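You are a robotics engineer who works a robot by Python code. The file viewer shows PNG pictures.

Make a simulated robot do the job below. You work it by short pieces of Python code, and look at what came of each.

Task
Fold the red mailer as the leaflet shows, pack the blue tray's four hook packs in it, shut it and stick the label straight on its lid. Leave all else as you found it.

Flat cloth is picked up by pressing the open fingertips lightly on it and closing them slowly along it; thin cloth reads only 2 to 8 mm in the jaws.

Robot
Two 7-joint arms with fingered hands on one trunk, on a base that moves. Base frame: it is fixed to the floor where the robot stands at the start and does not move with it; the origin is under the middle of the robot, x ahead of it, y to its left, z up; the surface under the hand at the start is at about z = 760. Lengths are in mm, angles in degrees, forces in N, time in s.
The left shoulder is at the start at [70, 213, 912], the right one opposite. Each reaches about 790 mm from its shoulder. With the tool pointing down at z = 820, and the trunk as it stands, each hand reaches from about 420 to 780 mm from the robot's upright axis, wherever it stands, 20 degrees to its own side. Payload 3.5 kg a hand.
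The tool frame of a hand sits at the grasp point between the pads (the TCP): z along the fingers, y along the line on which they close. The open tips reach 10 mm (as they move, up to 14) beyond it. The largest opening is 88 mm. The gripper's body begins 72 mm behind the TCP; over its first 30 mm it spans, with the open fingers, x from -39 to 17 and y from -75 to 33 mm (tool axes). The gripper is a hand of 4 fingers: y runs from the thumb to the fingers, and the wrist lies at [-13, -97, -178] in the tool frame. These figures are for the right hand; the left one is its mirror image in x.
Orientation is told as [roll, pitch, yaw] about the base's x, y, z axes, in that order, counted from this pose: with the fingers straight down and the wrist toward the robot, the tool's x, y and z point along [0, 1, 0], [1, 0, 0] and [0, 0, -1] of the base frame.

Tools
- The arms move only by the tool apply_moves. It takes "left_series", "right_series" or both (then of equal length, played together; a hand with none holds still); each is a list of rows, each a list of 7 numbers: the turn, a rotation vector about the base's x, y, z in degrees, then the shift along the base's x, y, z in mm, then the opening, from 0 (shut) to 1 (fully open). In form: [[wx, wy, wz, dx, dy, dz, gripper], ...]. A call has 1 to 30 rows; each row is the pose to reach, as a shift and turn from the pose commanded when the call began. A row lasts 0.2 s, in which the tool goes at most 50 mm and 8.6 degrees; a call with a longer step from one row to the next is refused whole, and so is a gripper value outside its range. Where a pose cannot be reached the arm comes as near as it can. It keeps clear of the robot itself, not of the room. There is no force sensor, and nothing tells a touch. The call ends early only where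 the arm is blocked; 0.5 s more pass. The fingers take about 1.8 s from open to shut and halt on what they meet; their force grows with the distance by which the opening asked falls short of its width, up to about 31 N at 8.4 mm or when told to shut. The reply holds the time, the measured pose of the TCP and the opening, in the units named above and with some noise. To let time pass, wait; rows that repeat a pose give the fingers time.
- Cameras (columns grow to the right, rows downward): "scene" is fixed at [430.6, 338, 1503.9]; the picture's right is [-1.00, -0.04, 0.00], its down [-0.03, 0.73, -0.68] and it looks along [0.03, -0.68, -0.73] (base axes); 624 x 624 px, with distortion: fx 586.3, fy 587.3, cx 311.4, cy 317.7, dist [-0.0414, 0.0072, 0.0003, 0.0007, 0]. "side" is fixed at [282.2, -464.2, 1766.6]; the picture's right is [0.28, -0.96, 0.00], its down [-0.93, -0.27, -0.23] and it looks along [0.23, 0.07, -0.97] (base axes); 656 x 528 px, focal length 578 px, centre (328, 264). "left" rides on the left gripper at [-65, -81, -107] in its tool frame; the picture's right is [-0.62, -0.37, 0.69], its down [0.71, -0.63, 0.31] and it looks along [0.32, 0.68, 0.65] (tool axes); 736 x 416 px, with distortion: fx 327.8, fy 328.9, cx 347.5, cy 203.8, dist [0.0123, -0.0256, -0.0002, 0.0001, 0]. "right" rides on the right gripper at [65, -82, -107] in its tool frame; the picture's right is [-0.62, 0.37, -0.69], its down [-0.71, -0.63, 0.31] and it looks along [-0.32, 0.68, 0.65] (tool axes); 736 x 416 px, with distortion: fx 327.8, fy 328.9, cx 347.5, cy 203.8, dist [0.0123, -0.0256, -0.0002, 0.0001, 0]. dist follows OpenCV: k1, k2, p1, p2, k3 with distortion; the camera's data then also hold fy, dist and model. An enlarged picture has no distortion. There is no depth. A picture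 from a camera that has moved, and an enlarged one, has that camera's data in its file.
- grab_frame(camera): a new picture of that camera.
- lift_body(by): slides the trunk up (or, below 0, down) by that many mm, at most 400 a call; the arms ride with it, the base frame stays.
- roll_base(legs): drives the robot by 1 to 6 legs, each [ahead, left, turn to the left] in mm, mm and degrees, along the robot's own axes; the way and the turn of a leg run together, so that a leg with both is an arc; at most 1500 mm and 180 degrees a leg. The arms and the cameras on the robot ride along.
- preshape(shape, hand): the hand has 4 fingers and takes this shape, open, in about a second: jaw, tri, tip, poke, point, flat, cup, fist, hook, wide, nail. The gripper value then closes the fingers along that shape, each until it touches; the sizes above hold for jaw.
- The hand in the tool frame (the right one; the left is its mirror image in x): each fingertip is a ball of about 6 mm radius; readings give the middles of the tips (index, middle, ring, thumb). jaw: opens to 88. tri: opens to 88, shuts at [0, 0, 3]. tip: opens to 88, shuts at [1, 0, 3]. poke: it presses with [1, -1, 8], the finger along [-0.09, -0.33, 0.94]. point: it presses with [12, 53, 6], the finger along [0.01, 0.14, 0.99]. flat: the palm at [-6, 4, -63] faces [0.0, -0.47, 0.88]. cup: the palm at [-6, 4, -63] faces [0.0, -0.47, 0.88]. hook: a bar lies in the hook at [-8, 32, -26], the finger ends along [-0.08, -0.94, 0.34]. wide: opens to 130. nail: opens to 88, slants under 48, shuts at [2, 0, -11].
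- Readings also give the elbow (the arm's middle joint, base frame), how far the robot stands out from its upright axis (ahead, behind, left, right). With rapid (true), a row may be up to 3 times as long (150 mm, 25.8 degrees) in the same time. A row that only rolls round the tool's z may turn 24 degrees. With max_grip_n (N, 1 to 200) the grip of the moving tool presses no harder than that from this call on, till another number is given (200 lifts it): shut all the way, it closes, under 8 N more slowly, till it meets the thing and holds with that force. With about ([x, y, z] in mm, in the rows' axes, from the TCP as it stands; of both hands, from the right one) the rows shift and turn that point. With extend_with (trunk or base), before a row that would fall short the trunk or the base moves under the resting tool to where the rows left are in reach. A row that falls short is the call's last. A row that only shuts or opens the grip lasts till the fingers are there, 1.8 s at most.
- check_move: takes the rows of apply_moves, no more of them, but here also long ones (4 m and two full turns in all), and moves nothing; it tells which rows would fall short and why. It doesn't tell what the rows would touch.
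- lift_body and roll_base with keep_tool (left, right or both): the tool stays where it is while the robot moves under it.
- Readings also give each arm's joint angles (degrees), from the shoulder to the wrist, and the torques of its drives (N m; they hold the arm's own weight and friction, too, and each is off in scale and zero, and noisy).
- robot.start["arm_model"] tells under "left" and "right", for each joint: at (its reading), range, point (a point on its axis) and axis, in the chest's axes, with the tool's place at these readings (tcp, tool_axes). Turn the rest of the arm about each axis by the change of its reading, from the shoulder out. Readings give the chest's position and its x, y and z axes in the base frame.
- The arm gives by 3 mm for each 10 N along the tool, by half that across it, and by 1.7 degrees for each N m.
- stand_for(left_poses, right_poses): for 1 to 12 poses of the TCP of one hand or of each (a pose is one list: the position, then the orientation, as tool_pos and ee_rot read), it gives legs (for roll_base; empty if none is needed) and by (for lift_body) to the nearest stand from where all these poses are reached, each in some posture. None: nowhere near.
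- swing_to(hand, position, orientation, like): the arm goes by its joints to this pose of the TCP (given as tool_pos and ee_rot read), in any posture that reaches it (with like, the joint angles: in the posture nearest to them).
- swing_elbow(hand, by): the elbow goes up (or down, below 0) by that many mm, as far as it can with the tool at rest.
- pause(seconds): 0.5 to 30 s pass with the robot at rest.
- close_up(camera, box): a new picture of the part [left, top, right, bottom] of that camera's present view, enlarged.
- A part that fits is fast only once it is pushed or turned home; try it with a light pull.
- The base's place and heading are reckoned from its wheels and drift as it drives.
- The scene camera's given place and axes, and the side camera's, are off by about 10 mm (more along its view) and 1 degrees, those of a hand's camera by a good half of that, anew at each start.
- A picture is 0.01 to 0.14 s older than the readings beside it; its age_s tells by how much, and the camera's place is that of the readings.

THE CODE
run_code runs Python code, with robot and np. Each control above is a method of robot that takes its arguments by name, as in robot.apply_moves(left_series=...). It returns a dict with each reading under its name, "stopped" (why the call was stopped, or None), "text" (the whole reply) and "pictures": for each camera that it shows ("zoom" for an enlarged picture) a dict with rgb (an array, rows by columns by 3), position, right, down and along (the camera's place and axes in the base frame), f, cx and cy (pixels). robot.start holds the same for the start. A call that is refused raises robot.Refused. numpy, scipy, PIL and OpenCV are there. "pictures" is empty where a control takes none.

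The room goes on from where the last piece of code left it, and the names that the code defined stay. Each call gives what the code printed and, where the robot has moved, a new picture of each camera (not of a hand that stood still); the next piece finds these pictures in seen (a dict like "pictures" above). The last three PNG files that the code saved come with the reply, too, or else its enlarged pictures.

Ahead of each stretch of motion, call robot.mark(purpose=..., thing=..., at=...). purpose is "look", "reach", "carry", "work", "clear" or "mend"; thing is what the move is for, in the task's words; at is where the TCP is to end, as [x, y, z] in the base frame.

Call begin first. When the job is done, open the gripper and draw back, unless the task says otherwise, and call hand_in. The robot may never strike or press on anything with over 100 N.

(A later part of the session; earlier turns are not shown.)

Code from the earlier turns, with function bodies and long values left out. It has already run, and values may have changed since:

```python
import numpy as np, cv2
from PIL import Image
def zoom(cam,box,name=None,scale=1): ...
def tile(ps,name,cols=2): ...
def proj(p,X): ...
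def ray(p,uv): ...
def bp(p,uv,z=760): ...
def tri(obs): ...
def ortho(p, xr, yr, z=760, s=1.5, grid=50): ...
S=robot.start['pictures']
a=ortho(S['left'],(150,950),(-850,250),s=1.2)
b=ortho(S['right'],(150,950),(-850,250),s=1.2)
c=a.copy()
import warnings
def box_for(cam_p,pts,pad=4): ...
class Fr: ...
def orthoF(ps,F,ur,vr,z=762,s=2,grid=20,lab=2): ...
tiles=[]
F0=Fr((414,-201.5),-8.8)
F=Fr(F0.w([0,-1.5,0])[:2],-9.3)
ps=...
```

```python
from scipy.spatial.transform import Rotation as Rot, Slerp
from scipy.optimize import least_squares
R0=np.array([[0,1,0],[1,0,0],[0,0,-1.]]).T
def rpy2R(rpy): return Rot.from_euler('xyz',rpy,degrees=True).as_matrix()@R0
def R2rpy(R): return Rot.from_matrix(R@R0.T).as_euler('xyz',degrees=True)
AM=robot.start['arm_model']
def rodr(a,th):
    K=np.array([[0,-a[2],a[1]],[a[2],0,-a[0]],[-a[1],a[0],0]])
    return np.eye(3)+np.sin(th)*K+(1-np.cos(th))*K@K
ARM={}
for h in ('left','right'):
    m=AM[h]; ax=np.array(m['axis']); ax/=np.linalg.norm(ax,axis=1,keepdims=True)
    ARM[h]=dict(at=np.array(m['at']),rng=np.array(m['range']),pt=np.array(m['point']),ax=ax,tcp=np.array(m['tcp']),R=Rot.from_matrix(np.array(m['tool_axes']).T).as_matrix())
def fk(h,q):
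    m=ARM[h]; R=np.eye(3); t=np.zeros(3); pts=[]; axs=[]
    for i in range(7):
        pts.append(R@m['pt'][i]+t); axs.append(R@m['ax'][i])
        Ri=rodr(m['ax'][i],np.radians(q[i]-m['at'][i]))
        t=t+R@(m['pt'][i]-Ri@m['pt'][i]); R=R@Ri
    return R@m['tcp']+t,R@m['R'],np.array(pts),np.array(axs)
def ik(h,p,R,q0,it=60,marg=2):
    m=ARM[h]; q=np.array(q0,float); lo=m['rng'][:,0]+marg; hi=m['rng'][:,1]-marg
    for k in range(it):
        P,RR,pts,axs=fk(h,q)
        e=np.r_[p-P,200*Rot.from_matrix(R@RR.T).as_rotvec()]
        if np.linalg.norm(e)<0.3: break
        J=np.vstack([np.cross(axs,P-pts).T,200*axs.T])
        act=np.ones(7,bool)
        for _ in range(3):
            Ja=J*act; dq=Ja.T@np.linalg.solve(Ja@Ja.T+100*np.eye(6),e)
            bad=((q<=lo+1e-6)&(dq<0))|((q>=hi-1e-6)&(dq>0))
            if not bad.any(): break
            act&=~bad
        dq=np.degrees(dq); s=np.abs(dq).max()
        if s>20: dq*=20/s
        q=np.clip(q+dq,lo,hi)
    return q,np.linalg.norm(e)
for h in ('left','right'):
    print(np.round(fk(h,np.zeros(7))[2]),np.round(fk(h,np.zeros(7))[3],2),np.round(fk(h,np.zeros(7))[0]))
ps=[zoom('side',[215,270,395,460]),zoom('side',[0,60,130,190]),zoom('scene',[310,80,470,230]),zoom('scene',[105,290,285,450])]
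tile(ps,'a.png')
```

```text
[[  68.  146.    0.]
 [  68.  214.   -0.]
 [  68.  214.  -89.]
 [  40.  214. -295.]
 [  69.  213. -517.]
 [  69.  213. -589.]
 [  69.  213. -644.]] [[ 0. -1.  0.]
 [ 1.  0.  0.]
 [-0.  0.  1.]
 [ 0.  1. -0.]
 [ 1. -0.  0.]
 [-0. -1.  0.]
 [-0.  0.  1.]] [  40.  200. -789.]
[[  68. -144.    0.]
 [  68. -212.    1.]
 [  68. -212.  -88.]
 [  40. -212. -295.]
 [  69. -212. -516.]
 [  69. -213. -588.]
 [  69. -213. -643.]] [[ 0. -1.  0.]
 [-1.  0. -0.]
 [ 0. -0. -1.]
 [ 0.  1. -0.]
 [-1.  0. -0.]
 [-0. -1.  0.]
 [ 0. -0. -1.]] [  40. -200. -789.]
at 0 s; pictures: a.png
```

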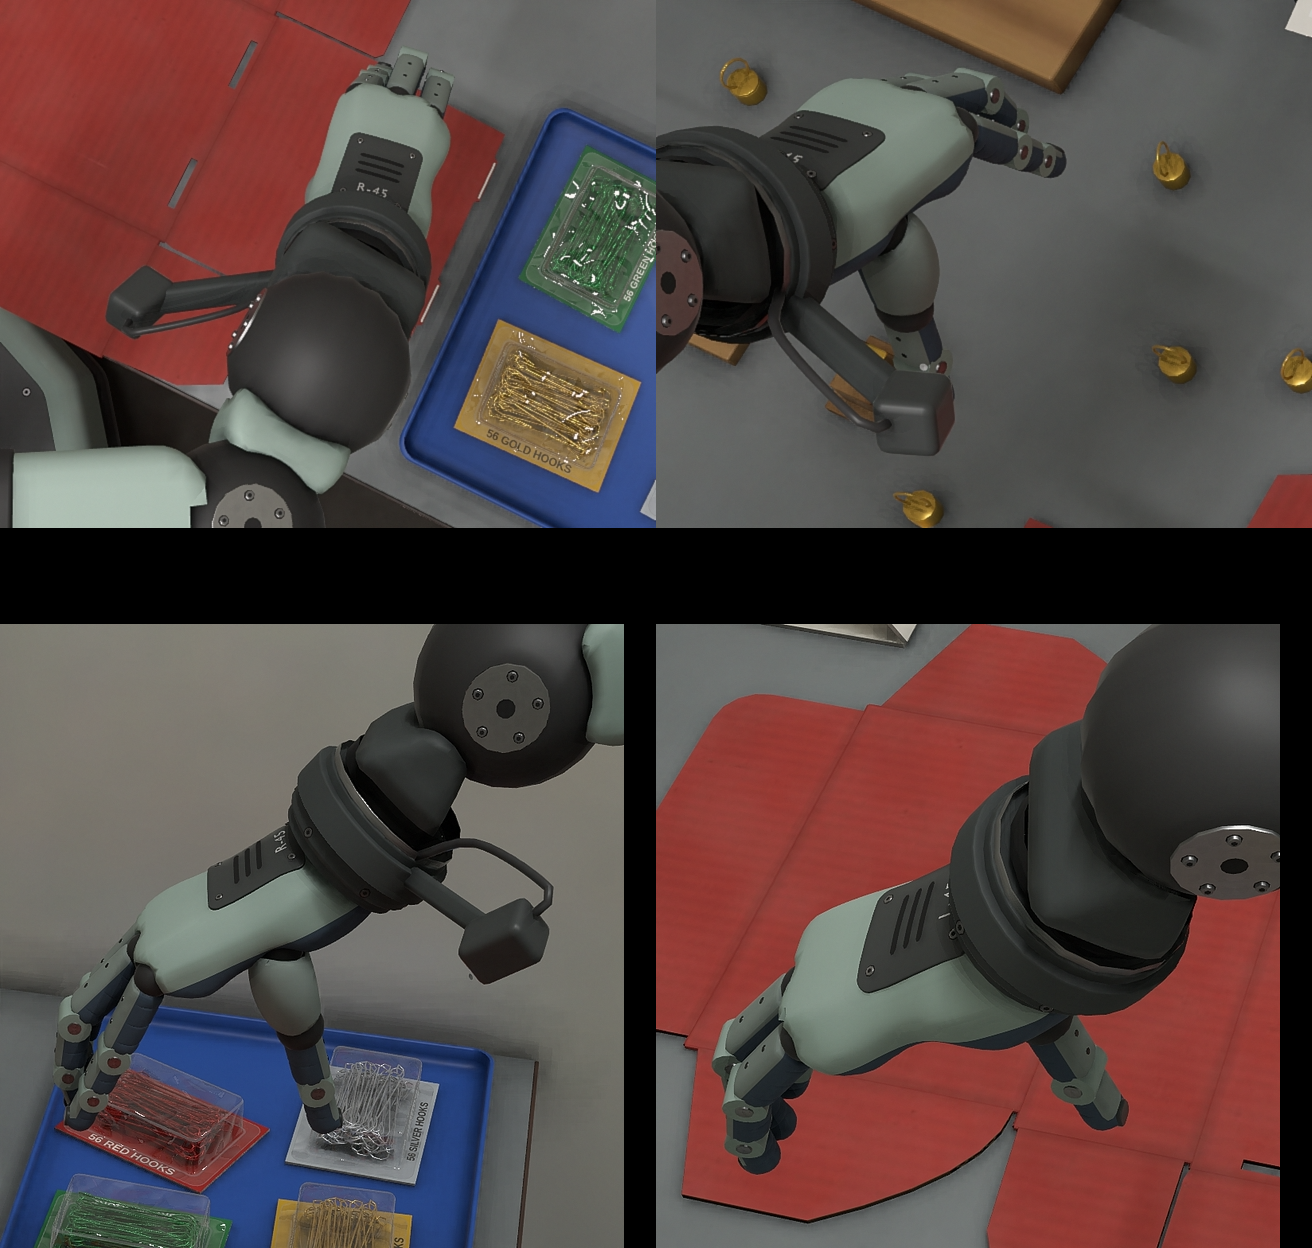

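```python
rng=np.random.default_rng(0)
def mirror(pose):
    (u,v,z),(r,p,y)=pose; return (u,-v,z),(-r,p,-y)
def best_ik(h,p,R,n=10,seeds=None):
    m=ARM[h]; out=[]
    S_=seeds if seeds is not None else []
    for k in range(n):
        q0=S_[k] if k<len(S_) else np.array([rng.uniform(-20,100),rng.uniform(0,80),rng.uniform(-60,60),rng.uniform(40,120),0,0,0])
        q,e=ik(h,p,R,q0,it=40)
        if e<1: out.append((np.min(np.minimum(q-m['rng'][:,0],m['rng'][:,1]-q)),q))
    if not out: return -1,None
    return max(out,key=lambda a:a[0])
keyposes={'frontlift':((-160,-30,30),(0,-55,0)),'frontover':((20,-30,45),(0,0,0)),'hold90':((10,-30,8),(0,0,80)),
'backhook':((140,-150,5),(0,-15,0)),'backover':((0,-130,60),(0,0,0)),'side0':((0,-230,20),(0,-40,60)),'sidepinch':((0,-115,30),(0,0,90)),
'sidetop':((0,-80,150),(0,0,90)),'pack':((-70,-490,20),(0,0,0)),'pack2':((30,-360,20),(0,0,80)),'lidwing':((80,-150,170),(0,-50,30)),'tuck':((90,-30,300),(0,-50,0)),'tuckin':((-120,-30,110),(0,-50,0))}
print(list(keyposes))
for D in (500,560,620):
  for H in (150,260,360):
    row=[]
    for k,(p,rpy) in keyposes.items():
        pc=np.array([p[0]+D,p[1],p[2]+760-911-H],float)
        m,q=best_ik('right',pc,rpy2R(rpy),n=8)
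        row.append(int(m))
    print(D,H,row)
```

```text
['frontlift', 'frontover', 'hold90', 'backhook', 'backover', 'side0', 'sidepinch', 'sidetop', 'pack', 'pack2', 'lidwing', 'tuck', 'tuckin']
500 150 [-1, 17, 46, 52, 27, 52, 53, 38, 41, 53, 29, 28, -1]
500 260 [-1, 20, 32, 41, 34, 49, 48, 52, 52, 44, 40, 29, -1]
500 360 [-1, 28, 33, 32, 45, 22, 41, 52, 65, -1, 15, 27, -1]
560 150 [-1, 28, 29, 47, 41, 55, 46, 44, 45, 29, 44, 41, 2]
560 260 [-1, 32, 31, 36, 43, 21, 39, 35, 63, -1, 54, 40, -1]
560 360 [-1, 11, -1, -1, 38, -1, 18, 24, 58, -1, 28, 38, 2]
620 150 [-1, 8, 26, 31, 36, 49, 31, 32, 45, -1, 61, 39, 10]
620 260 [-1, 16, -1, -1, 42, -1, -1, 31, 63, -1, 48, 26, 9]
620 360 [11, 11, -1, -1, 43, -1, -1, -1, 35, -1, 41, 17, 13]
at 0 s; pictures: none, as the robot has not moved
```

```python
ST={}
def upd(r):
    global ST
    ST=r; return r
def show(r=None):
    r=r or ST
    for h in ('left','right'):
        p=np.array(r[h+'_tool_pos']); R=rpy2R(r[h+'_ee_rot'])
        print(h,'F',np.round(F.l(p)-[0,0,ZT],1),np.round(R2rpy(F.R.T@R),1),'w',r[h+'_width'],r[h+'_shape'],'q',r[h+'_joint angles'])
    print('t',r['t'],'stopped',r['stopped'])
ZT=760.
tgt=F.w([-570,0,0]); print(tgt)
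robot.mark(purpose='reach',thing='red mailer',at=[369.9,-423.7,954.8])
r=upd(robot.lift_body(by=190,keep_tool='both')); print(r['text'])
```

```text
[-148.73723711 -110.86816454    0.        ]
t: 3.5
left_tool_pos: [561.6, 4.4, 970.2]
left_ee_rot: [0.1, 0.1, 0.0]
left_width: 88.0
left_shape: jaw
left_fingertips: [[-5.3, 49.3, 2.1], [8.8, 50.2, 3.1], [23.3, 49.9, -0.3], [-0.5, -49.4, 0.7]]
left_joint angles: [136.4, -3.1, 44.9, 91.6, 44.3, -8.2, 4.2]
left_joint torques: [14.2, 3.51, 2.09, -4.31, 0.04, 0.43, -0.04]
left_elbow: [287.1, 174.5, 1295.9]
right_tool_pos: [370.2, -423.1, 955.2]
right_ee_rot: [0.2, 0.0, -0.1]
right_width: 87.9
right_shape: jaw
right_fingertips: [[4.8, 49.1, 1.6], [-9.3, 49.7, 3.5], [-23.7, 49.7, 0.0], [0.6, -50.7, 1.5]]
right_joint angles: [151.6, 7.3, -64.8, 128.9, -53.3, -2.7, -41.5]
right_joint torques: [8.43, -8.24, -1.1, -4.12, -0.82, 0.17, -0.04]
right_elbow: [218.5, -275.6, 1348.8]
trunk travel left (down, up): [-665.0, 175.0]
robot x, y, heading: [1.3, 1.0, 0.2]
stands out: [626.0, 265.0, 274.0, 487.0]
chest position: [3.0, -1.7, 1100.5]
chest axes: [[1.0, 0.0, -0.0029], [0.0, 1.0, 0.0013], [0.0029, -0.0013, 1.0]]
at 4 s; pictures: scene, side
```

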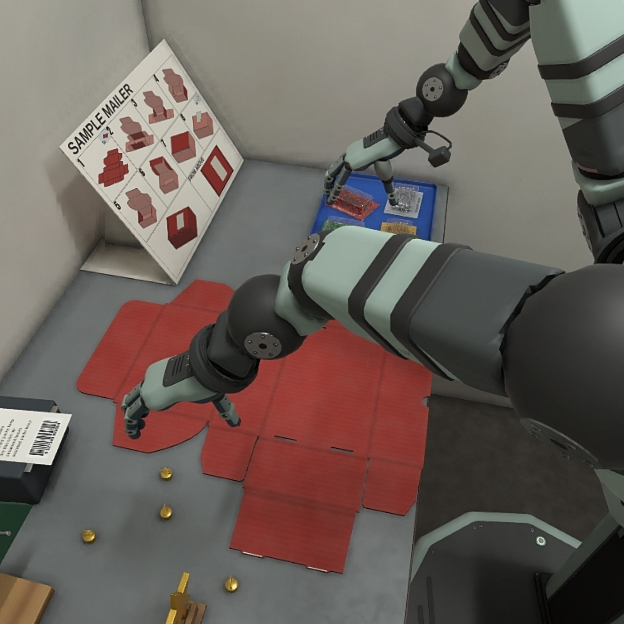

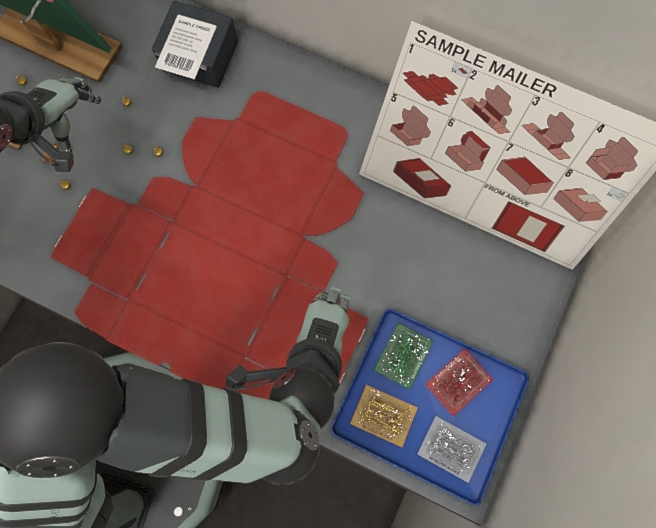

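```python
d=tgt[:2]-np.array([1.3,1.0]); a=np.radians(0.2-9.5/2)
leg=[d[0]*np.cos(a)+d[1]*np.sin(a),-d[0]*np.sin(a)+d[1]*np.cos(a),-9.5]
print(leg)
r=upd(robot.roll_base(legs=[[float(x) for x in leg]],keep_tool='both')); print(r['text']); show()
```

```text
[np.float64(-140.68999847697285), np.float64(-123.41792043832163), -9.5]
t: 7.3
left_tool_pos: [566.4, 2.0, 970.3]
left_ee_rot: [0.1, 0.1, -0.4]
left_width: 88.0
left_shape: jaw
left_fingertips: [[-5.3, 49.3, 2.1], [8.8, 50.2, 3.1], [23.3, 49.9, -0.3], [-0.5, -49.4, 0.7]]
left_joint angles: [129.6, 11.0, 28.6, 74.4, 35.0, -14.7, -14.1]
left_joint torques: [17.01, -0.08, 1.97, -3.97, -0.26, 0.51, 0.0]
left_elbow: [225.6, 118.7, 1267.1]
right_tool_pos: [370.9, -422.7, 954.2]
right_ee_rot: [0.0, 0.3, -0.6]
right_width: 87.9
right_shape: jaw
right_fingertips: [[4.8, 49.1, 1.6], [-9.3, 49.7, 3.5], [-23.7, 49.7, 0.0], [0.6, -50.7, 1.5]]
right_joint angles: [141.8, -15.5, -37.2, 111.3, -44.2, 1.8, -4.1]
right_joint torques: [13.4, -0.83, -2.19, -3.99, -0.3, 0.5, -0.2]
right_elbow: [128.0, -276.3, 1317.5]
trunk travel left (down, up): [-665.0, 175.0]
robot x, y, heading: [-117.0, -93.4, -8.2]
stands out: [728.0, 265.0, 326.0, 335.0]
chest position: [-112.6, -91.2, 1101.1]
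chest axes: [[0.99, -0.1408, -0.0042], [0.1408, 0.99, -0.0002], [0.0042, -0.0004, 1.0]]
cut short: leg 1
left F [117.5 227.  210.3] [0.1 0.1 8.9] w 88.0 jaw q [129.6, 11.0, 28.6, 74.4, 35.0, -14.7, -14.1]
right F [  -6.8 -223.8  194.2] [0.  0.3 8.7] w 87.9 jaw q [141.8, -15.5, -37.2, 111.3, -44.2, 1.8, -4.1]
t 7.3 stopped None
at 7 s; pictures: scene, left, side
```

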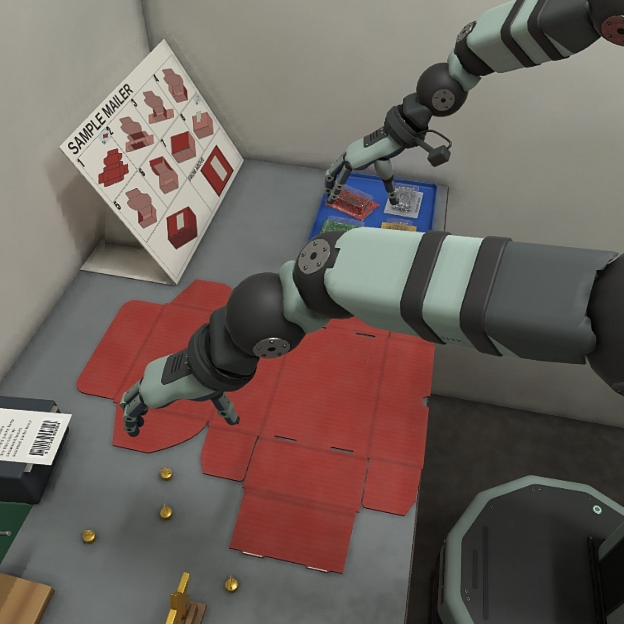

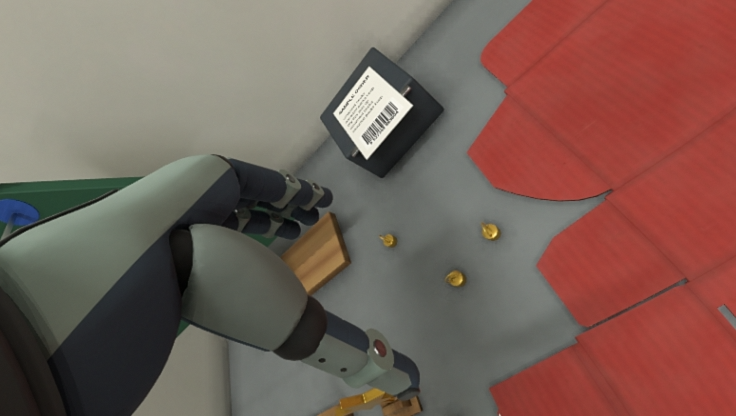

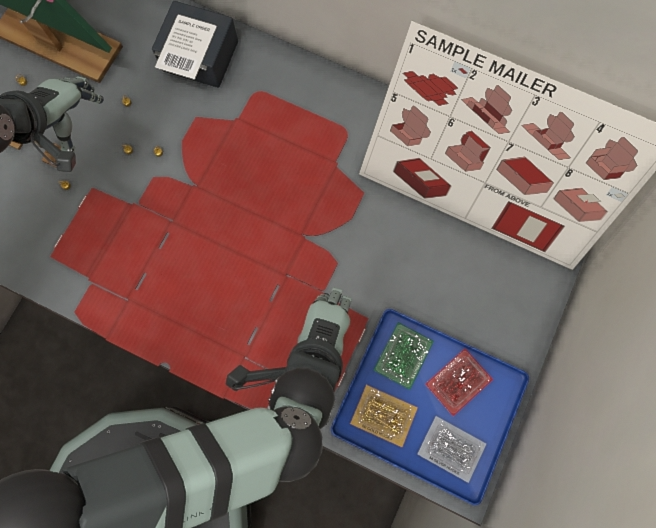

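```python
robot.mark(purpose='reach',thing='red mailer front wall',at=[370.9,-422.7,954.2])
r=upd(robot.preshape(shape='nail',hand='right')); show(); print(r['right_fingertips'])
ps=[zoom('right',[340,130,480,260]),zoom('right',[240,290,400,416]),zoom('scene',[315,130,415,230]),zoom('side',[290,270,380,350])]
tile(ps,'a.png')
```

```text
left F [118.9 226.6 211.7] [0.1 0.1 8.8] w 88.0 jaw q [129.7, 11.0, 28.6, 74.5, 35.0, -14.7, -14.0]
right F [  -5.9 -225.2  196.3] [0.  0.3 8.7] w 88.0 nail q [141.9, -15.5, -37.2, 111.4, -44.2, 1.9, -4.1]
t 8.2 stopped None
[[1.6, 48.5, 1.9], [-6.9, -3.4, -36.0], [-20.8, -6.2, -42.4], [0.6, -50.7, 1.5]]
at 8 s; pictures: scene, side, a.png
```

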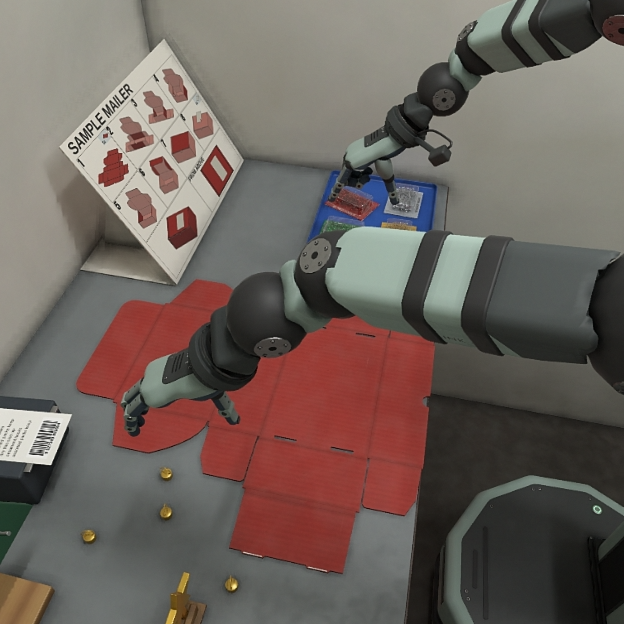

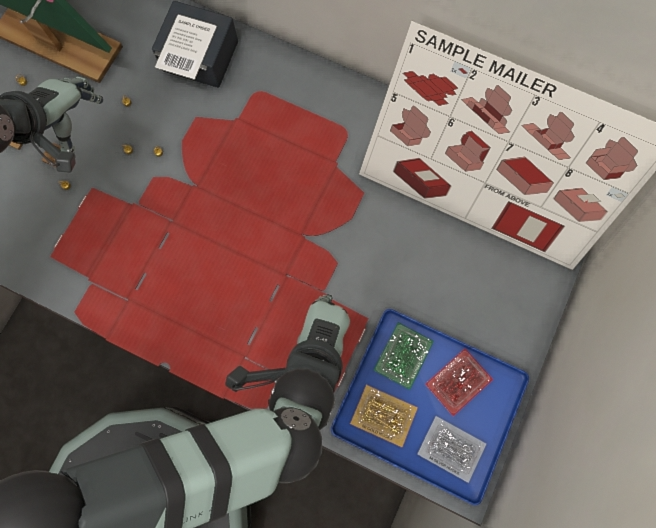

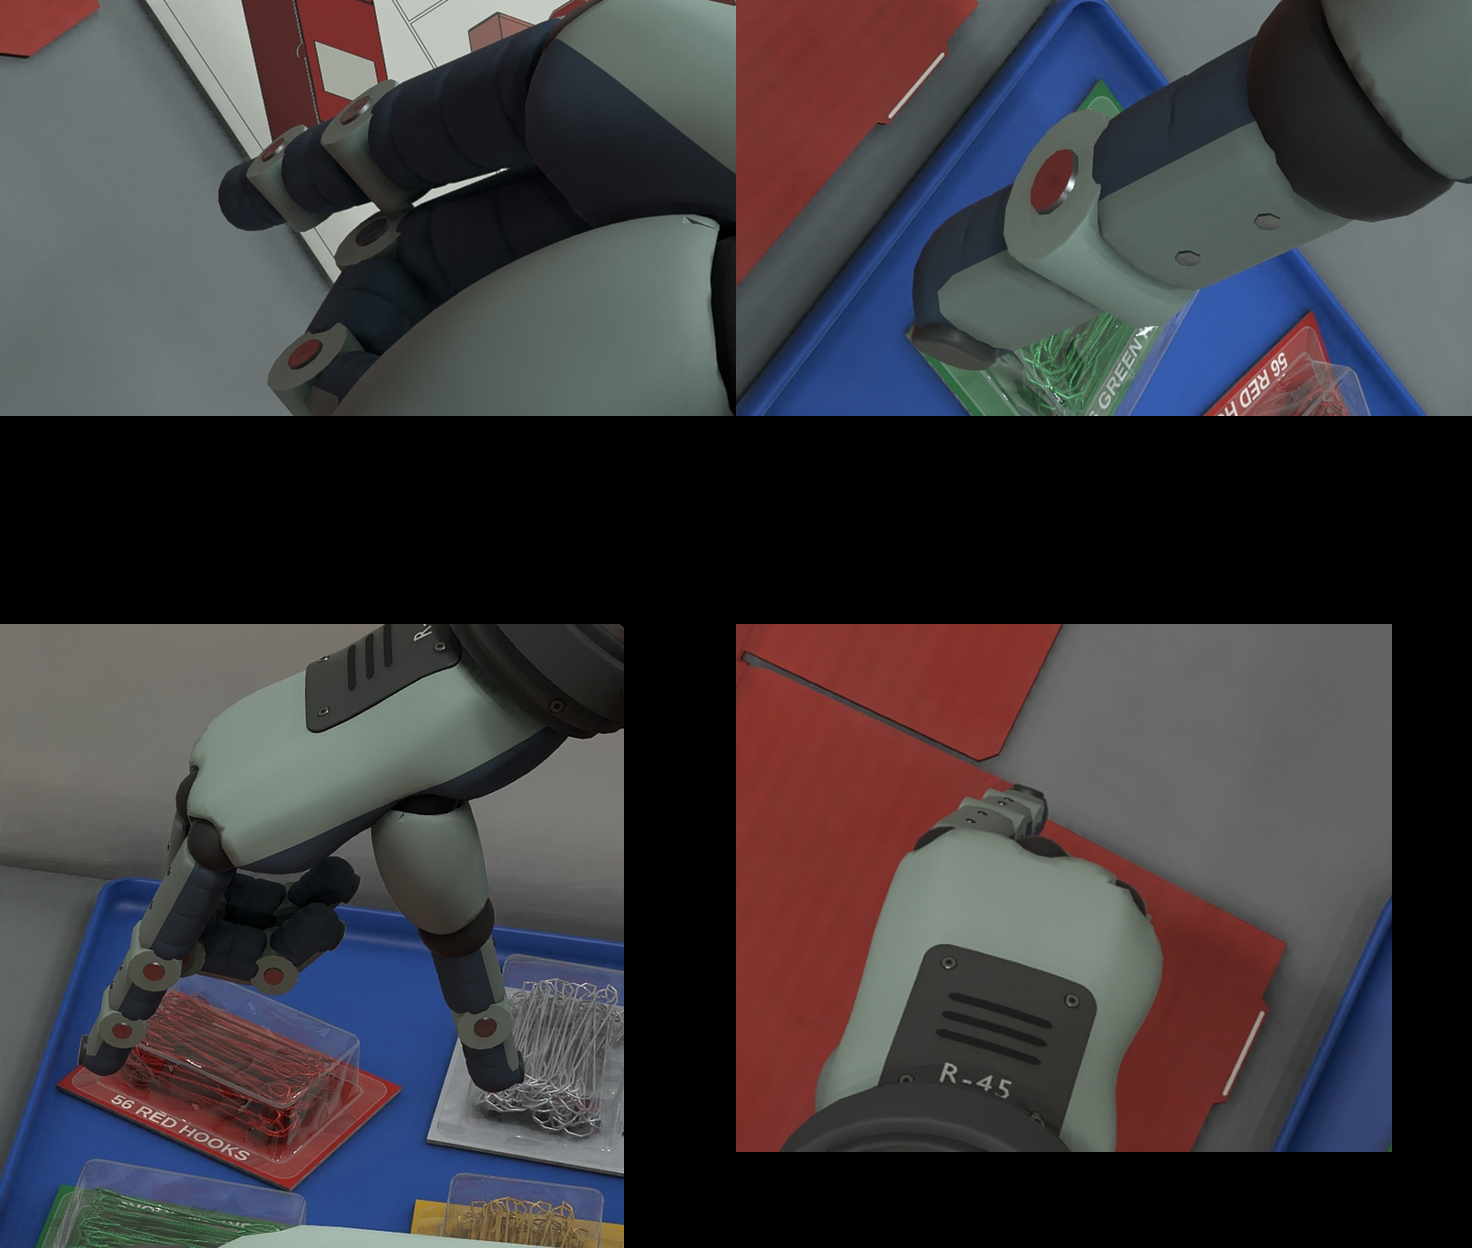

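```python
CMD={}
def sync(h=None):
    for k in ([h] if h else ['left','right']):
        g=CMD[k][2] if k in CMD else 1.0
        CMD[k]=[np.array(ST[k+'_tool_pos'],float),rpy2R(ST[k+'_ee_rot']),g]
sync()
def W(p,rpy,g=None,tip=None,n=None):
    # waypoint in the mailer frame (z over the table); tip = tool-frame point that is to be at p
    R=F.R@(rpy2R(rpy) if np.ndim(rpy)==1 else rpy)
    P=F.w(np.array(p,float)+[0,0,ZT])
    if tip is not None: P=P-R@np.array(tip,float)
    return dict(p=P,R=R,g=g,n=n,tip=None if tip is None else np.array(tip,float))
def plan(h,wps,step=35,rot=7,start=None):
    p,R,g=start or CMD[h]; out=[]
    for w in wps:
        g1=g if w['g'] is None else w['g']
        ang=np.degrees(Rot.from_matrix(w['R']@R.T).magnitude()); d=np.linalg.norm(w['p']-p)
        n=max(1,int(np.ceil(d/47)),int(np.ceil(ang/8.3)))
        n=max(n,w['n']) if w['n'] else max(n,int(np.ceil(d/step)),int(np.ceil(ang/rot)))
        sl=Slerp([0,1],Rot.from_matrix([R,w['R']])); t=np.zeros(3) if w['tip'] is None else w['tip']
        a=p+R@t; b=w['p']+w['R']@t
        for k in range(1,n+1):
            s=k/n; Rk=sl(s).as_matrix()
            out.append([a+(b-a)*s-Rk@t,Rk,g+(g1-g)*s])
        p,R,g=w['p'],w['R'],g1
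    return out
def resample(h,tr,n):
    if len(tr)==n: return tr
    full=[CMD[h]]+tr; m=len(tr); sl=Slerp(np.arange(m+1),Rot.from_matrix([f[1] for f in full])); out=[]
    for k in range(1,n+1):
        s=min(k*m/n,m); i=min(int(s),m-1); f=s-i
        out.append([full[i][0]*(1-f)+full[i+1][0]*f,sl(s).as_matrix(),full[i][2]*(1-f)+full[i+1][2]*f])
    return out
def rows(h,tr,base=None):
    p0,Rb,_=base or CMD[h]
    return [[float(x) for x in np.r_[Rot.from_matrix(R@Rb.T).as_rotvec(degrees=True),p-p0,np.clip(g,0,1)]] for p,R,g in tr]
def prep(L,R,stretch,step,rot):
    T={}
    if L: T['left']=plan('left',L,step,rot)
    if R: T['right']=plan('right',R,step,rot)
    n=max(len(t) for t in T.values())
    for h in T:
        T[h]=resample(h,T[h],n) if stretch else T[h]+[T[h][-1]]*(n-len(T[h]))
    return T,n
def chk(L=None,R=None,stretch=True,step=35,rot=7):
    T,n=prep(L,R,stretch,step,rot)
    idx=list(range(n)) if n<=30 else [int(round(x)) for x in np.linspace(0,n-1,30)]
    r=robot.check_move(**{h+'_series':rows(h,[T[h][i] for i in idx]) for h in T})
    print(n,'rows:',r['text']); return r
LOG=[]
def go(L=None,R=None,stretch=True,step=35,rot=7,quiet=False,**kw):
    T,n=prep(L,R,stretch,step,rot)
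    for i in range(0,n,30):
        r=upd(robot.apply_moves(**{h+'_series':rows(h,T[h][i:i+30]) for h in T},**kw))
        for h in T: CMD[h]=list(T[h][min(i+30,n)-1])
        err={h:(np.array(r[h+'_tool_pos'])-CMD[h][0],np.degrees(Rot.from_matrix(rpy2R(r[h+'_ee_rot'])@CMD[h][1].T).magnitude())) for h in T}
        extra=[l for l in r['text'].split('\n') if l.split(':')[0] not in robot.start]
        if r['stopped'] or extra: print('!!',r['stopped'],extra)
        if r['stopped'] or any(np.linalg.norm(e[0])>15 or e[1]>8 for e in err.values()):
            print('SHORT',err); show(); return r
    if not quiet:
        show(); print({h:(np.round(e[0]@F.R,1).tolist(),round(e[1],1)) for h,e in err.items()})
    return r
def tips(h,r=None):
    r=r or ST; R=rpy2R(r[h+'_ee_rot']); p=np.array(r[h+'_tool_pos'])
    return F.l(np.array(r[h+'_fingertips'])@R.T+p)-[0,0,ZT]
def mark(purpose,thing,w): robot.mark(purpose=purpose,thing=thing,at=[round(float(x),1) for x in w['p']])
wl=[W((0,50,45),(0,0,-80),1.0)]
wr=[W((-190,-70,45),(0,-25,15),0.5,tip=(0,-28,0))]
chk(L=wl,R=wr)
chk(R=wr+[W((-180,-70,-4),(0,-25,15),0.5,tip=(0,-28,0))])
```

```text
13 rows: right hand would fall short: row 10, 11, 12, 13 (row 10: joint 4 at its end (1 is at the shoulder); short by 21.0 mm and 2.0 degrees; the last pose is in reach with the trunk moved by 50.0 mm; with extend_with the robot looks for a place from which the rows are in reach)
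left fingertips at the last pose, as now bent (base frame): [[415.0, -201.0, 803.0], [429.0, -202.0, 802.0], [443.0, -202.0, 805.0], [419.0, -102.0, 804.0]]
right fingertips at the last pose, as now bent (base frame): [[284.0, -233.0, 835.0], [222.0, -247.0, 848.0], [218.0, -261.0, 852.0], [194.0, -242.0, 794.0]]
10 rows: right hand would fall short: row 6, 7, 8, 9, 10 (row 6: joint 4 at its end (1 is at the shoulder); short by 17.0 mm and 2.0 degrees; another posture of the arm reaches the last pose; with extend_with the robot looks for a place from which the rows are in reach)
right fingertips at the last pose, as now bent (base frame): [[294.0, -234.0, 786.0], [232.0, -248.0, 799.0], [228.0, -263.0, 803.0], [204.0, -244.0, 745.0]]
at 8 s; pictures: scene, side
```

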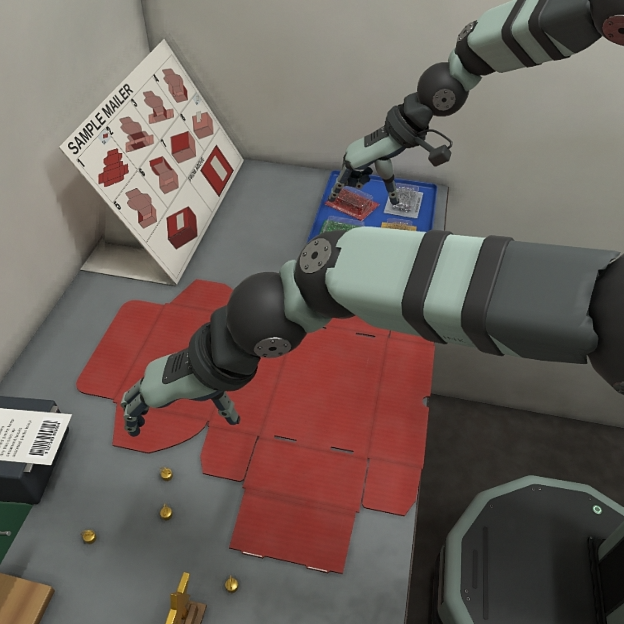

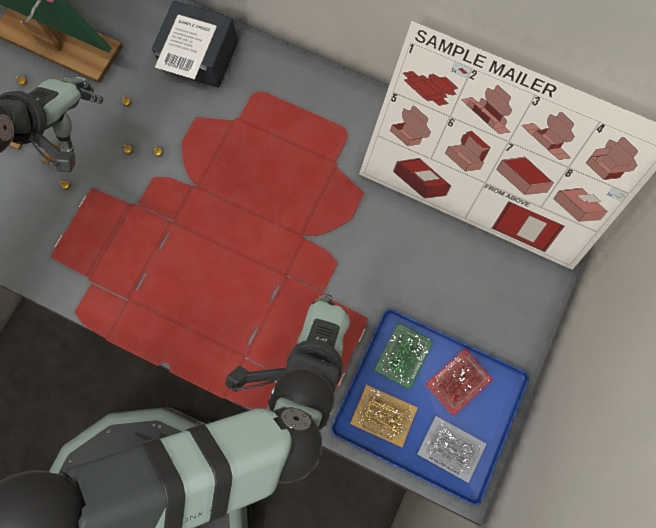

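```python
def chest(r=None):
    r=r or ST; return np.array(r['chest position'],float),Rot.from_matrix(np.array(r['chest axes']).T).as_matrix()
def toChest(w,back=0,up=0,left=0):
    c,Rc=chest(); c=c+Rc@np.array([-back,left,up]); return Rc.T@(w['p']-c),Rc.T@w['R']
# analytic-like scan: fix the roll joint (7), solve the rest
def scan(h,w,back=0,up=0,left=0,dq=6):
    p,R=toChest(w,back,up,left); m=ARM[h]; sg=1 if h=='left' else -1
    P0,Rz,pts,axs=fk(h,np.zeros(7)); out=[]
    S_=pts[1]; E=pts[3]; J5=pts[4]; J6=pts[5]
    Rh=R@Rz.T; w6=p+Rh@(J6-P0)
    for q7 in np.arange(-170,171,dq):
        R6=Rh@rodr(axs[6],-np.radians(q7))
        for q6 in np.arange(-114,115,3.):
            pass
        # j5 point for each q6
        q6s=np.arange(-114,114.1,2.)
        R5s=np.array([R6@rodr(axs[5],-np.radians(q)) for q in q6s]) if False else Rot.from_matrix(R6)*Rot.from_rotvec(-np.radians(q6s)[:,None]*axs[5])
        R5s=R5s.as_matrix()
        w5=w6+R5s@(J5-J6); d=w5-S_
        # shoulder must lie in the plane of the elbow: choose q5 so that the elbow axis is square to d
        dl=np.einsum('nji,nj->ni',R5s,d)
        q5=np.degrees(np.arctan2(-dl[:,1],-dl[:,2]))
        out.append((q7,q6s,dl))
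    return out
def sols(h,w,back=0,up=0,left=0,n=24):
    p,R=toChest(w,back,up,left); m=ARM[h]; res=[]
    sg=1 if h=='left' else -1
    for j1,j2,j3 in [(140,0,40),(110,30,60),(80,50,70),(40,50,50),(20,30,20),(0,20,0),(-20,40,20),(0,70,60),(60,80,90),(140,20,90),(30,10,-20),(100,0,0)]:
        q,e=ik(h,p,R,[j1,j2,sg*j3,100,0,0,0],it=50)
        if e<1: res.append(q)
    return res
def marg(h,q):
    m=ARM[h]; return np.min(np.minimum(q-m['rng'][:,0],m['rng'][:,1]-q))
for rpy in [(0,-25,15),(0,-25,40),(0,-10,15),(0,-40,45)]:
  for back in (0,50):
    w=W((-180,-70,-4),rpy,0.5,tip=(0,-28,0))
    print(rpy,back)
    for q in sols('right',w,back)[::2]: print('   ',np.round(q),int(marg('right',q)))
```

```text
(0, -25, 15) 0
    [106. -14.   4. 136. -18.  93. -17.] 7
    [106. -21.  -2. 136. -30.  93. -20.] 2
    [106. -21.  -2. 136. -30.  93. -20.] 2
    [103.   0.  18. 136.   9.  93. -10.] 7
(0, -25, 15) 50
    [110.  -8.   7. 129. -10.  82. -15.] 14
    [101. -20. -15. 126. -77.  84. -59.] 3
    [106. -15.  -7. 128. -52.  82. -43.] 7
    [101. -20. -15. 126. -77.  84. -59.] 3
    [109.  -6.  13. 129.   7.  82.  -4.] 14
(0, -25, 40) 0
    [  91.   28.    8.  132.  -74.   40. -120.] 10
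    [  92.   22.    2.  131.  -81.   41. -119.] 3
    [  92.   21.    2.  131.  -82.   41. -119.] 2
    [  92.   22.    2.  131.  -81.   41. -119.] 3
    [  92.   21.    2.  131.  -82.   41. -119.] 2
(0, -25, 40) 50
    [100.  23.   6. 123. -62.  40. -99.] 20
    [100.   5.  -9. 122. -80.  45. -93.] 3
    [100.   4. -11. 122. -82.  46. -93.] 2
    [100.   7.  -7. 122. -78.  45. -94.] 5
    [100.  11.  -5. 122. -75.  44. -95.] 9
(0, -10, 15) 0
    [117. -21.  16. 135.  30.  65.  32.] 2
    [113.  -7.  24. 135.  36.  66.  21.] 8
    [116. -21.  16. 135.  30.  65.  32.] 2
    [114. -12.  21. 135.  34.  65.  25.] 8
    [116. -20.  17. 135.  30.  65.  31.] 2
    [115. -16.  19. 135.  32.  65.  28.] 7
(0, -10, 15) 50
    [120. -21.   6. 127.   4.  56.  12.] 2
    [120. -21.   6. 127.   4.  56.  12.] 2
    [120. -21.   6. 127.   4.  56.  12.] 2
    [120. -21.   6. 127.   4.  56.  12.] 2
    [120. -21.   6. 127.   4.  56.  12.] 2
    [118. -12.  11. 127.   8.  56.   5.] 10
(0, -40, 45) 0
    [  78.   40.   16.  125.  -78.   18. -132.] 5
    [  77.   43.   20.  125.  -73.   16. -133.] 10
    [  73.   49.   28.  126.  -66.   15. -134.] 17
    [  79.   37.   13.  125.  -81.   18. -132.] 2
(0, -40, 45) 50
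    [  85.   36.   15.  117.  -73.   21. -118.] 10
    [  86.   30.    9.  116.  -80.   23. -117.] 3
    [  84.   37.   17.  117.  -71.   20. -119.] 12
    [  86.   29.    8.  116.  -81.   24. -116.] 3
at 8 s; pictures: none, as the robot has not moved
```

```python
r=upd(robot.roll_base(legs=[[-45,-20,-1.1]])); print(r['robot x, y, heading'],F.l(np.r_[r['robot x, y, heading'][:2],0])); show(); sync()
wl=[W((0,50,45),(0,0,-80),1.0)]
wr=[W((-190,-70,35),(0,-18,15),0.5,tip=(0,-28,0))]
chk(L=wl,R=wr)
chk(R=wr+[W((-180,-70,-4),(0,-18,15),0.5,tip=(0,-28,0))])
CAL=[]
def snap(cams=('scene','side','left','right')):
    out={}
    for c in cams:
        r=robot.grab_frame(camera=c); out[c]=r['pictures'][c]; out[c]['rd']={k:v for k,v in r.items() if k not in('pictures','text')}
    return out
CAL.append(snap())
```

```text
[-164.2, -104.6, -9.3] [-586.27247529    3.68693244    0.        ]
left F [ 78.9 193.2 211.9] [0.2 0.  7.6] w 88.0 jaw q [129.6, 11.0, 28.6, 74.2, 35.0, -14.8, -14.1]
right F [ -53.4 -255.2  195.5] [0.  0.2 7.5] w 88.0 nail q [141.8, -15.4, -37.2, 111.3, -44.2, 1.8, -4.0]
t 9.7 stopped None
13 rows: every row is in reach
left fingertips at the last pose, as now bent (base frame): [[416.0, -201.0, 803.0], [430.0, -201.0, 802.0], [444.0, -201.0, 805.0], [420.0, -102.0, 804.0]]
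right fingertips at the last pose, as now bent (base frame): [[287.0, -233.0, 817.0], [226.0, -247.0, 840.0], [222.0, -261.0, 846.0], [193.0, -243.0, 788.0]]
10 rows: every row is in reach
right fingertips at the last pose, as now bent (base frame): [[297.0, -234.0, 778.0], [236.0, -248.0, 801.0], [232.0, -263.0, 807.0], [203.0, -245.0, 749.0]]
at 10 s; pictures: scene, right, left, side
```

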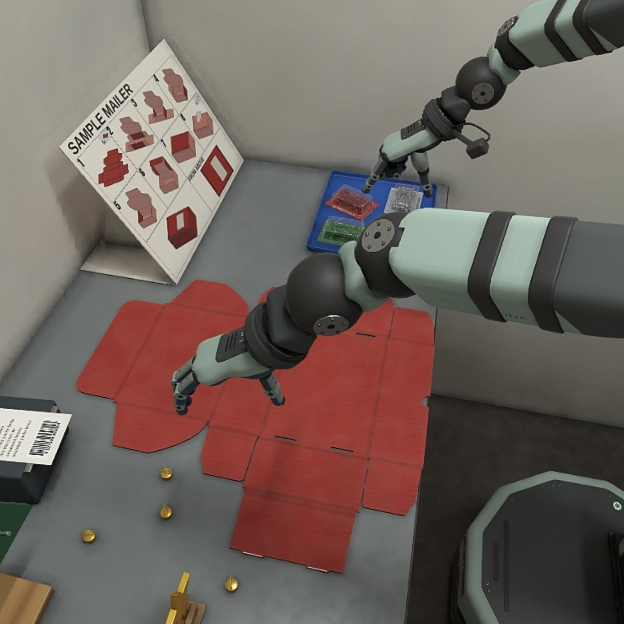

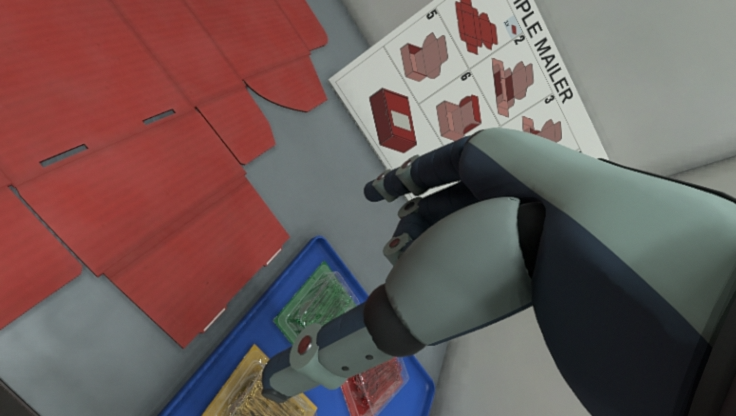

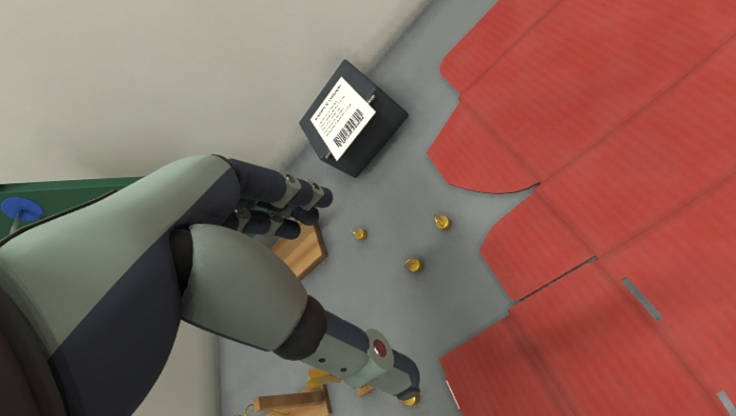

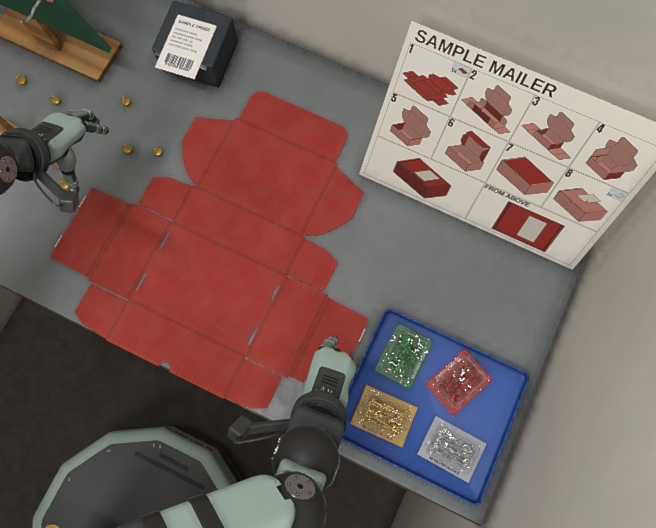

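```python
def zsnap(cam,nx=2,ny=2):
    H,Wd=S[cam]['rgb'].shape[:2]; out=[]
    for i in range(nx):
        for j in range(ny):
            r=robot.close_up(camera=cam,box=[int(i*Wd/nx),int(j*H/ny),int((i+1)*Wd/nx),int((j+1)*H/ny)])
            p=r['pictures']['zoom']; p['cam']=cam; p['rd']={k:v for k,v in r.items() if k not in('pictures','text')}; out.append(p)
    return out
REF={'side':zsnap('side',3,3),'scene':zsnap('scene',3,3)}
HC=[zsnap('left'),zsnap('right')]
print({k:(v if k not in('rgb','rd') else 0) for k,v in HC[0][0].items()}, HC[0][0]['rd'].keys())
mark('reach','red mailer base panel and front wall',wr[-1])
r=go(L=[W((0,50,60),(0,0,-80),1.0)],R=[W((-190,-70,45),(0,-18,15),0.5,tip=(0,-28,0))])
print(r['right_fingertips']); print(tips('right'),tips('left'))
HC+=[zsnap('left'),zsnap('right')]
```

```text
{'position': array([ 438.6,  -87.9, 1079.1]), 'right': array([-0.3847, -0.6092, -0.6934]), 'down': array([-0.6109,  0.7313, -0.3036]), 'along': array([ 0.692 ,  0.3068, -0.6534]), 'f': 623.7, 'cx': 696.9, 'cy': 407.3, 'age_s': 0.027, 'rgb': 0, 'cam': 'left', 'rd': 0} dict_keys(['stopped', '1.90 times; it has an f, cx and cy of its own'])
!! None ["left joints allow a turn about the tool's z of: [40.0, -130.0]", "right joints allow a turn about the tool's z of: [0.0, 0.0]"]
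left F [-0.4 52.9 61.3] [ -0.3   0.  -79.8] w 88.0 jaw q [108.4, 8.9, 25.7, 67.7, -11.6, -36.0, -73.7]
right F [-165.4  -63.    54. ] [ -0.2 -17.8  14.9] w 44.3 nail q [123.0, -18.7, 27.0, 136.4, 48.6, 63.2, 42.9]
t 13.5 stopped None
{'left': ([-0.4, 2.9, 1.3], np.float64(0.4)), 'right': ([-1.1, 0.1, 0.3], np.float64(0.3))}
[[-0.5, 28.3, -11.1], [-5.8, -2.2, -39.7], [-21.5, -5.9, -46.6], [-0.4, -29.6, -11.7]]
[[-142.48982223  -57.35932709   73.22141078]
 [-177.67053609  -72.10125894   91.14605353]
 [-179.09874688  -88.70251701   96.63681345]
 [-195.9678822   -71.48309262   56.09259442]] [[  3.07688698   3.44755659  59.22777939]
 [ 17.10807788   5.05771395  58.15396601]
 [ 31.34311407   7.92381868  61.47799793]
 [ -9.67008823 101.4389563   60.60262758]]
at 13 s; pictures: scene, right, left, side, 102_zoom.png, 103_zoom.png, 104_zoom.png
```

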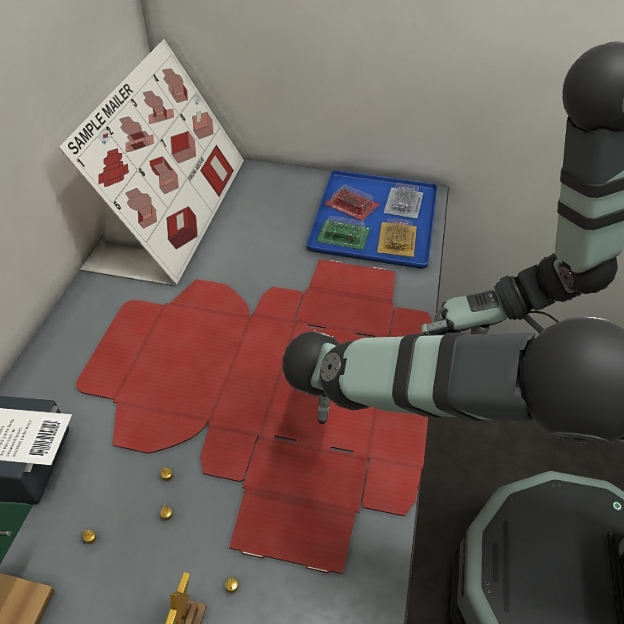

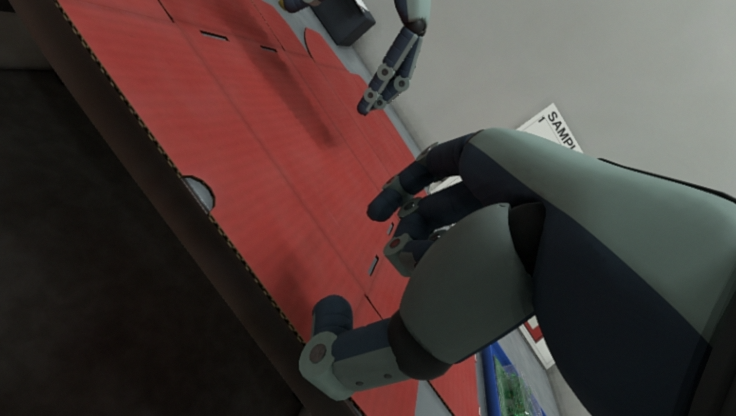

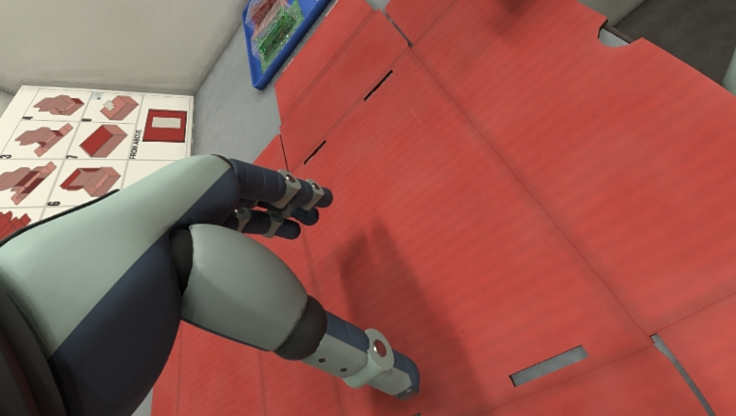

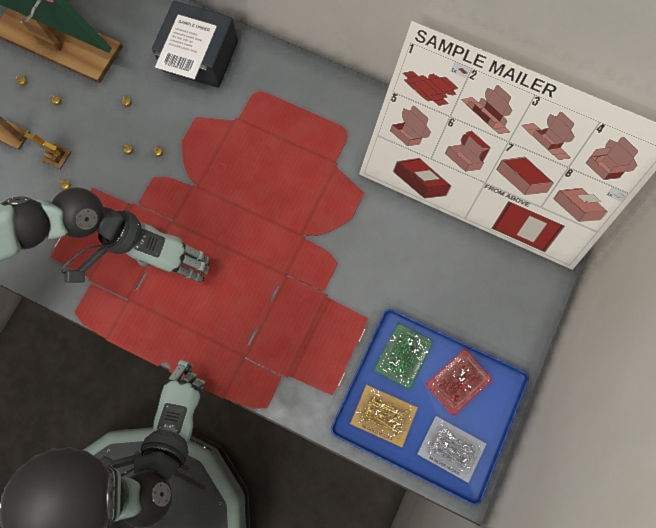

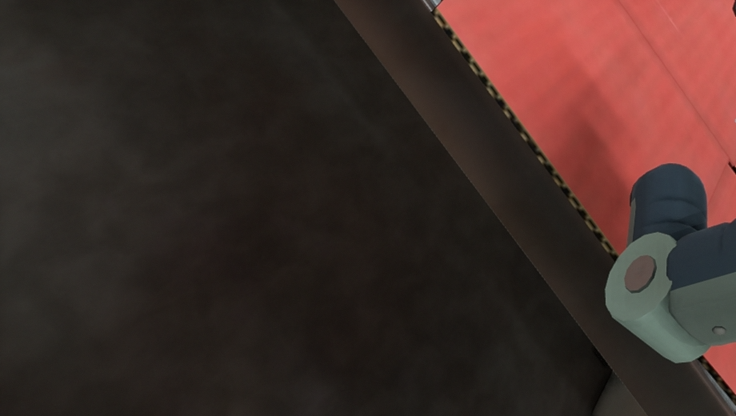

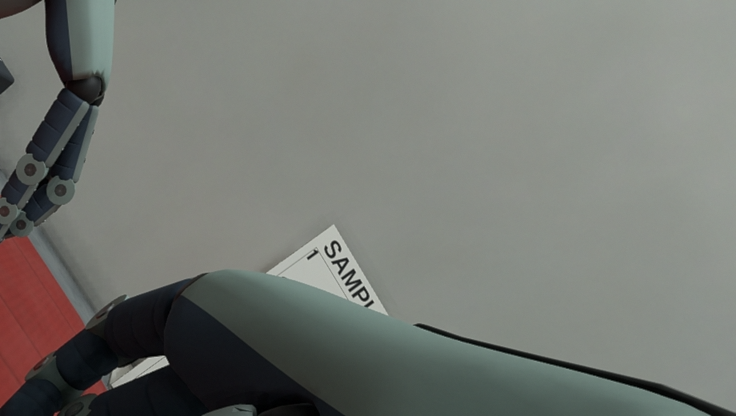

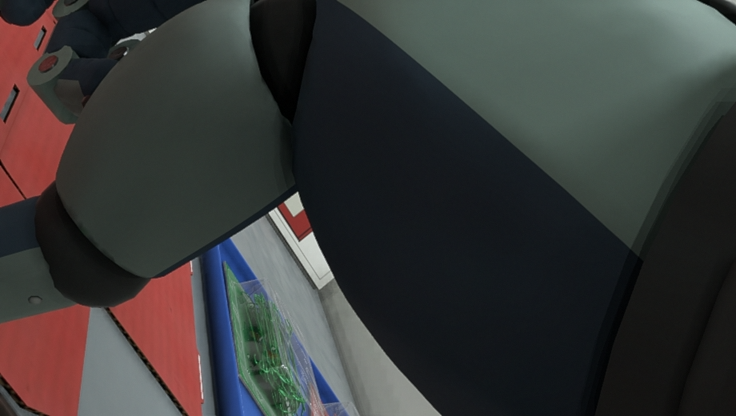

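```python
from skimage import measure
```

```text
Traceback (most recent call last):
  File "code15", line 2, in <module>
    from skimage import measure
ModuleNotFoundError: No module named 'skimage'
at 13 s; pictures: none, as the robot has not moved
```

```python
from scipy import ndimage as ndi
def redness(rgb):
    f=cv2.GaussianBlur(rgb.astype(np.float32),(0,0),0.7); return f[...,0]-0.5*(f[...,1]+f[...,2])
def red_edges(p,every=2):
    rd=redness(p['rgb']); m0=rd>35
    if m0.sum()<300: return np.zeros((0,2))
    lev=np.median(rd[m0]); 
    loc=cv2.dilate(rd,np.ones((7,7),np.uint8)); g=rd-0.5*np.maximum(loc,0.6*lev)
    m=(g>0).astype(np.uint8)
    cs,_=cv2.findContours(m,cv2.RETR_LIST,cv2.CHAIN_APPROX_NONE)
    pts=np.vstack([c[:,0,:] for c in cs if len(c)>25] or [np.zeros((0,2))]).astype(float)[::every]
    H,Wd=m.shape
    pts=pts[(pts[:,0]>3)&(pts[:,0]<Wd-4)&(pts[:,1]>3)&(pts[:,1]<H-4)]
    gx=cv2.Sobel(rd,cv2.CV_32F,1,0)/8; gy=cv2.Sobel(rd,cv2.CV_32F,0,1)/8
    i=pts[:,1].astype(int); j=pts[:,0].astype(int); n2=gx[i,j]**2+gy[i,j]**2+1e-6
    pts=pts-np.c_[gx[i,j],gy[i,j]]*np.clip(g[i,j]/n2,-1/np.sqrt(n2),1/np.sqrt(n2))[:,None]
    return pts[n2>25]
pts=np.vstack([F.l(bp(p,e,761.5).reshape(-1,3)) for p in REF['side'] for e in [red_edges(p)] if len(e)>1])
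pts=pts[(abs(pts[:,1])<295)&(pts[:,0]<400)&~((pts[:,0]>300)&(pts[:,1]<-140))]
im=np.zeros((1150,1200,3),np.uint8)
for u,v,_ in pts:
    cv2.circle(im,(int((300-abs(v))*4),int((400-u)*2)),1,(0,255,0) if v>0 else (255,80,80),-1)
for x in range(-160,400,20):
    cv2.putText(im,str(x),(2,(400-x)*2+4),0,0.4,(255,255,0),1)
    for y in range(0,300,10): cv2.circle(im,((300-y)*4,(400-x)*2),0,(255,255,255),-1)
for y in range(0,300,20): cv2.putText(im,str(y),((300-y)*4-10,10),0,0.4,(255,255,0),1)
Image.fromarray(im).save('a.png')
ps=[zoom('right',[260,270,400,410]),zoom('scene',[410,280,520,370]),zoom('right',[340,130,480,290]),zoom('side',[150,345,230,425])]
tile(ps,'b.png')
```

```text
at 13 s; pictures: a.png, b.png
```

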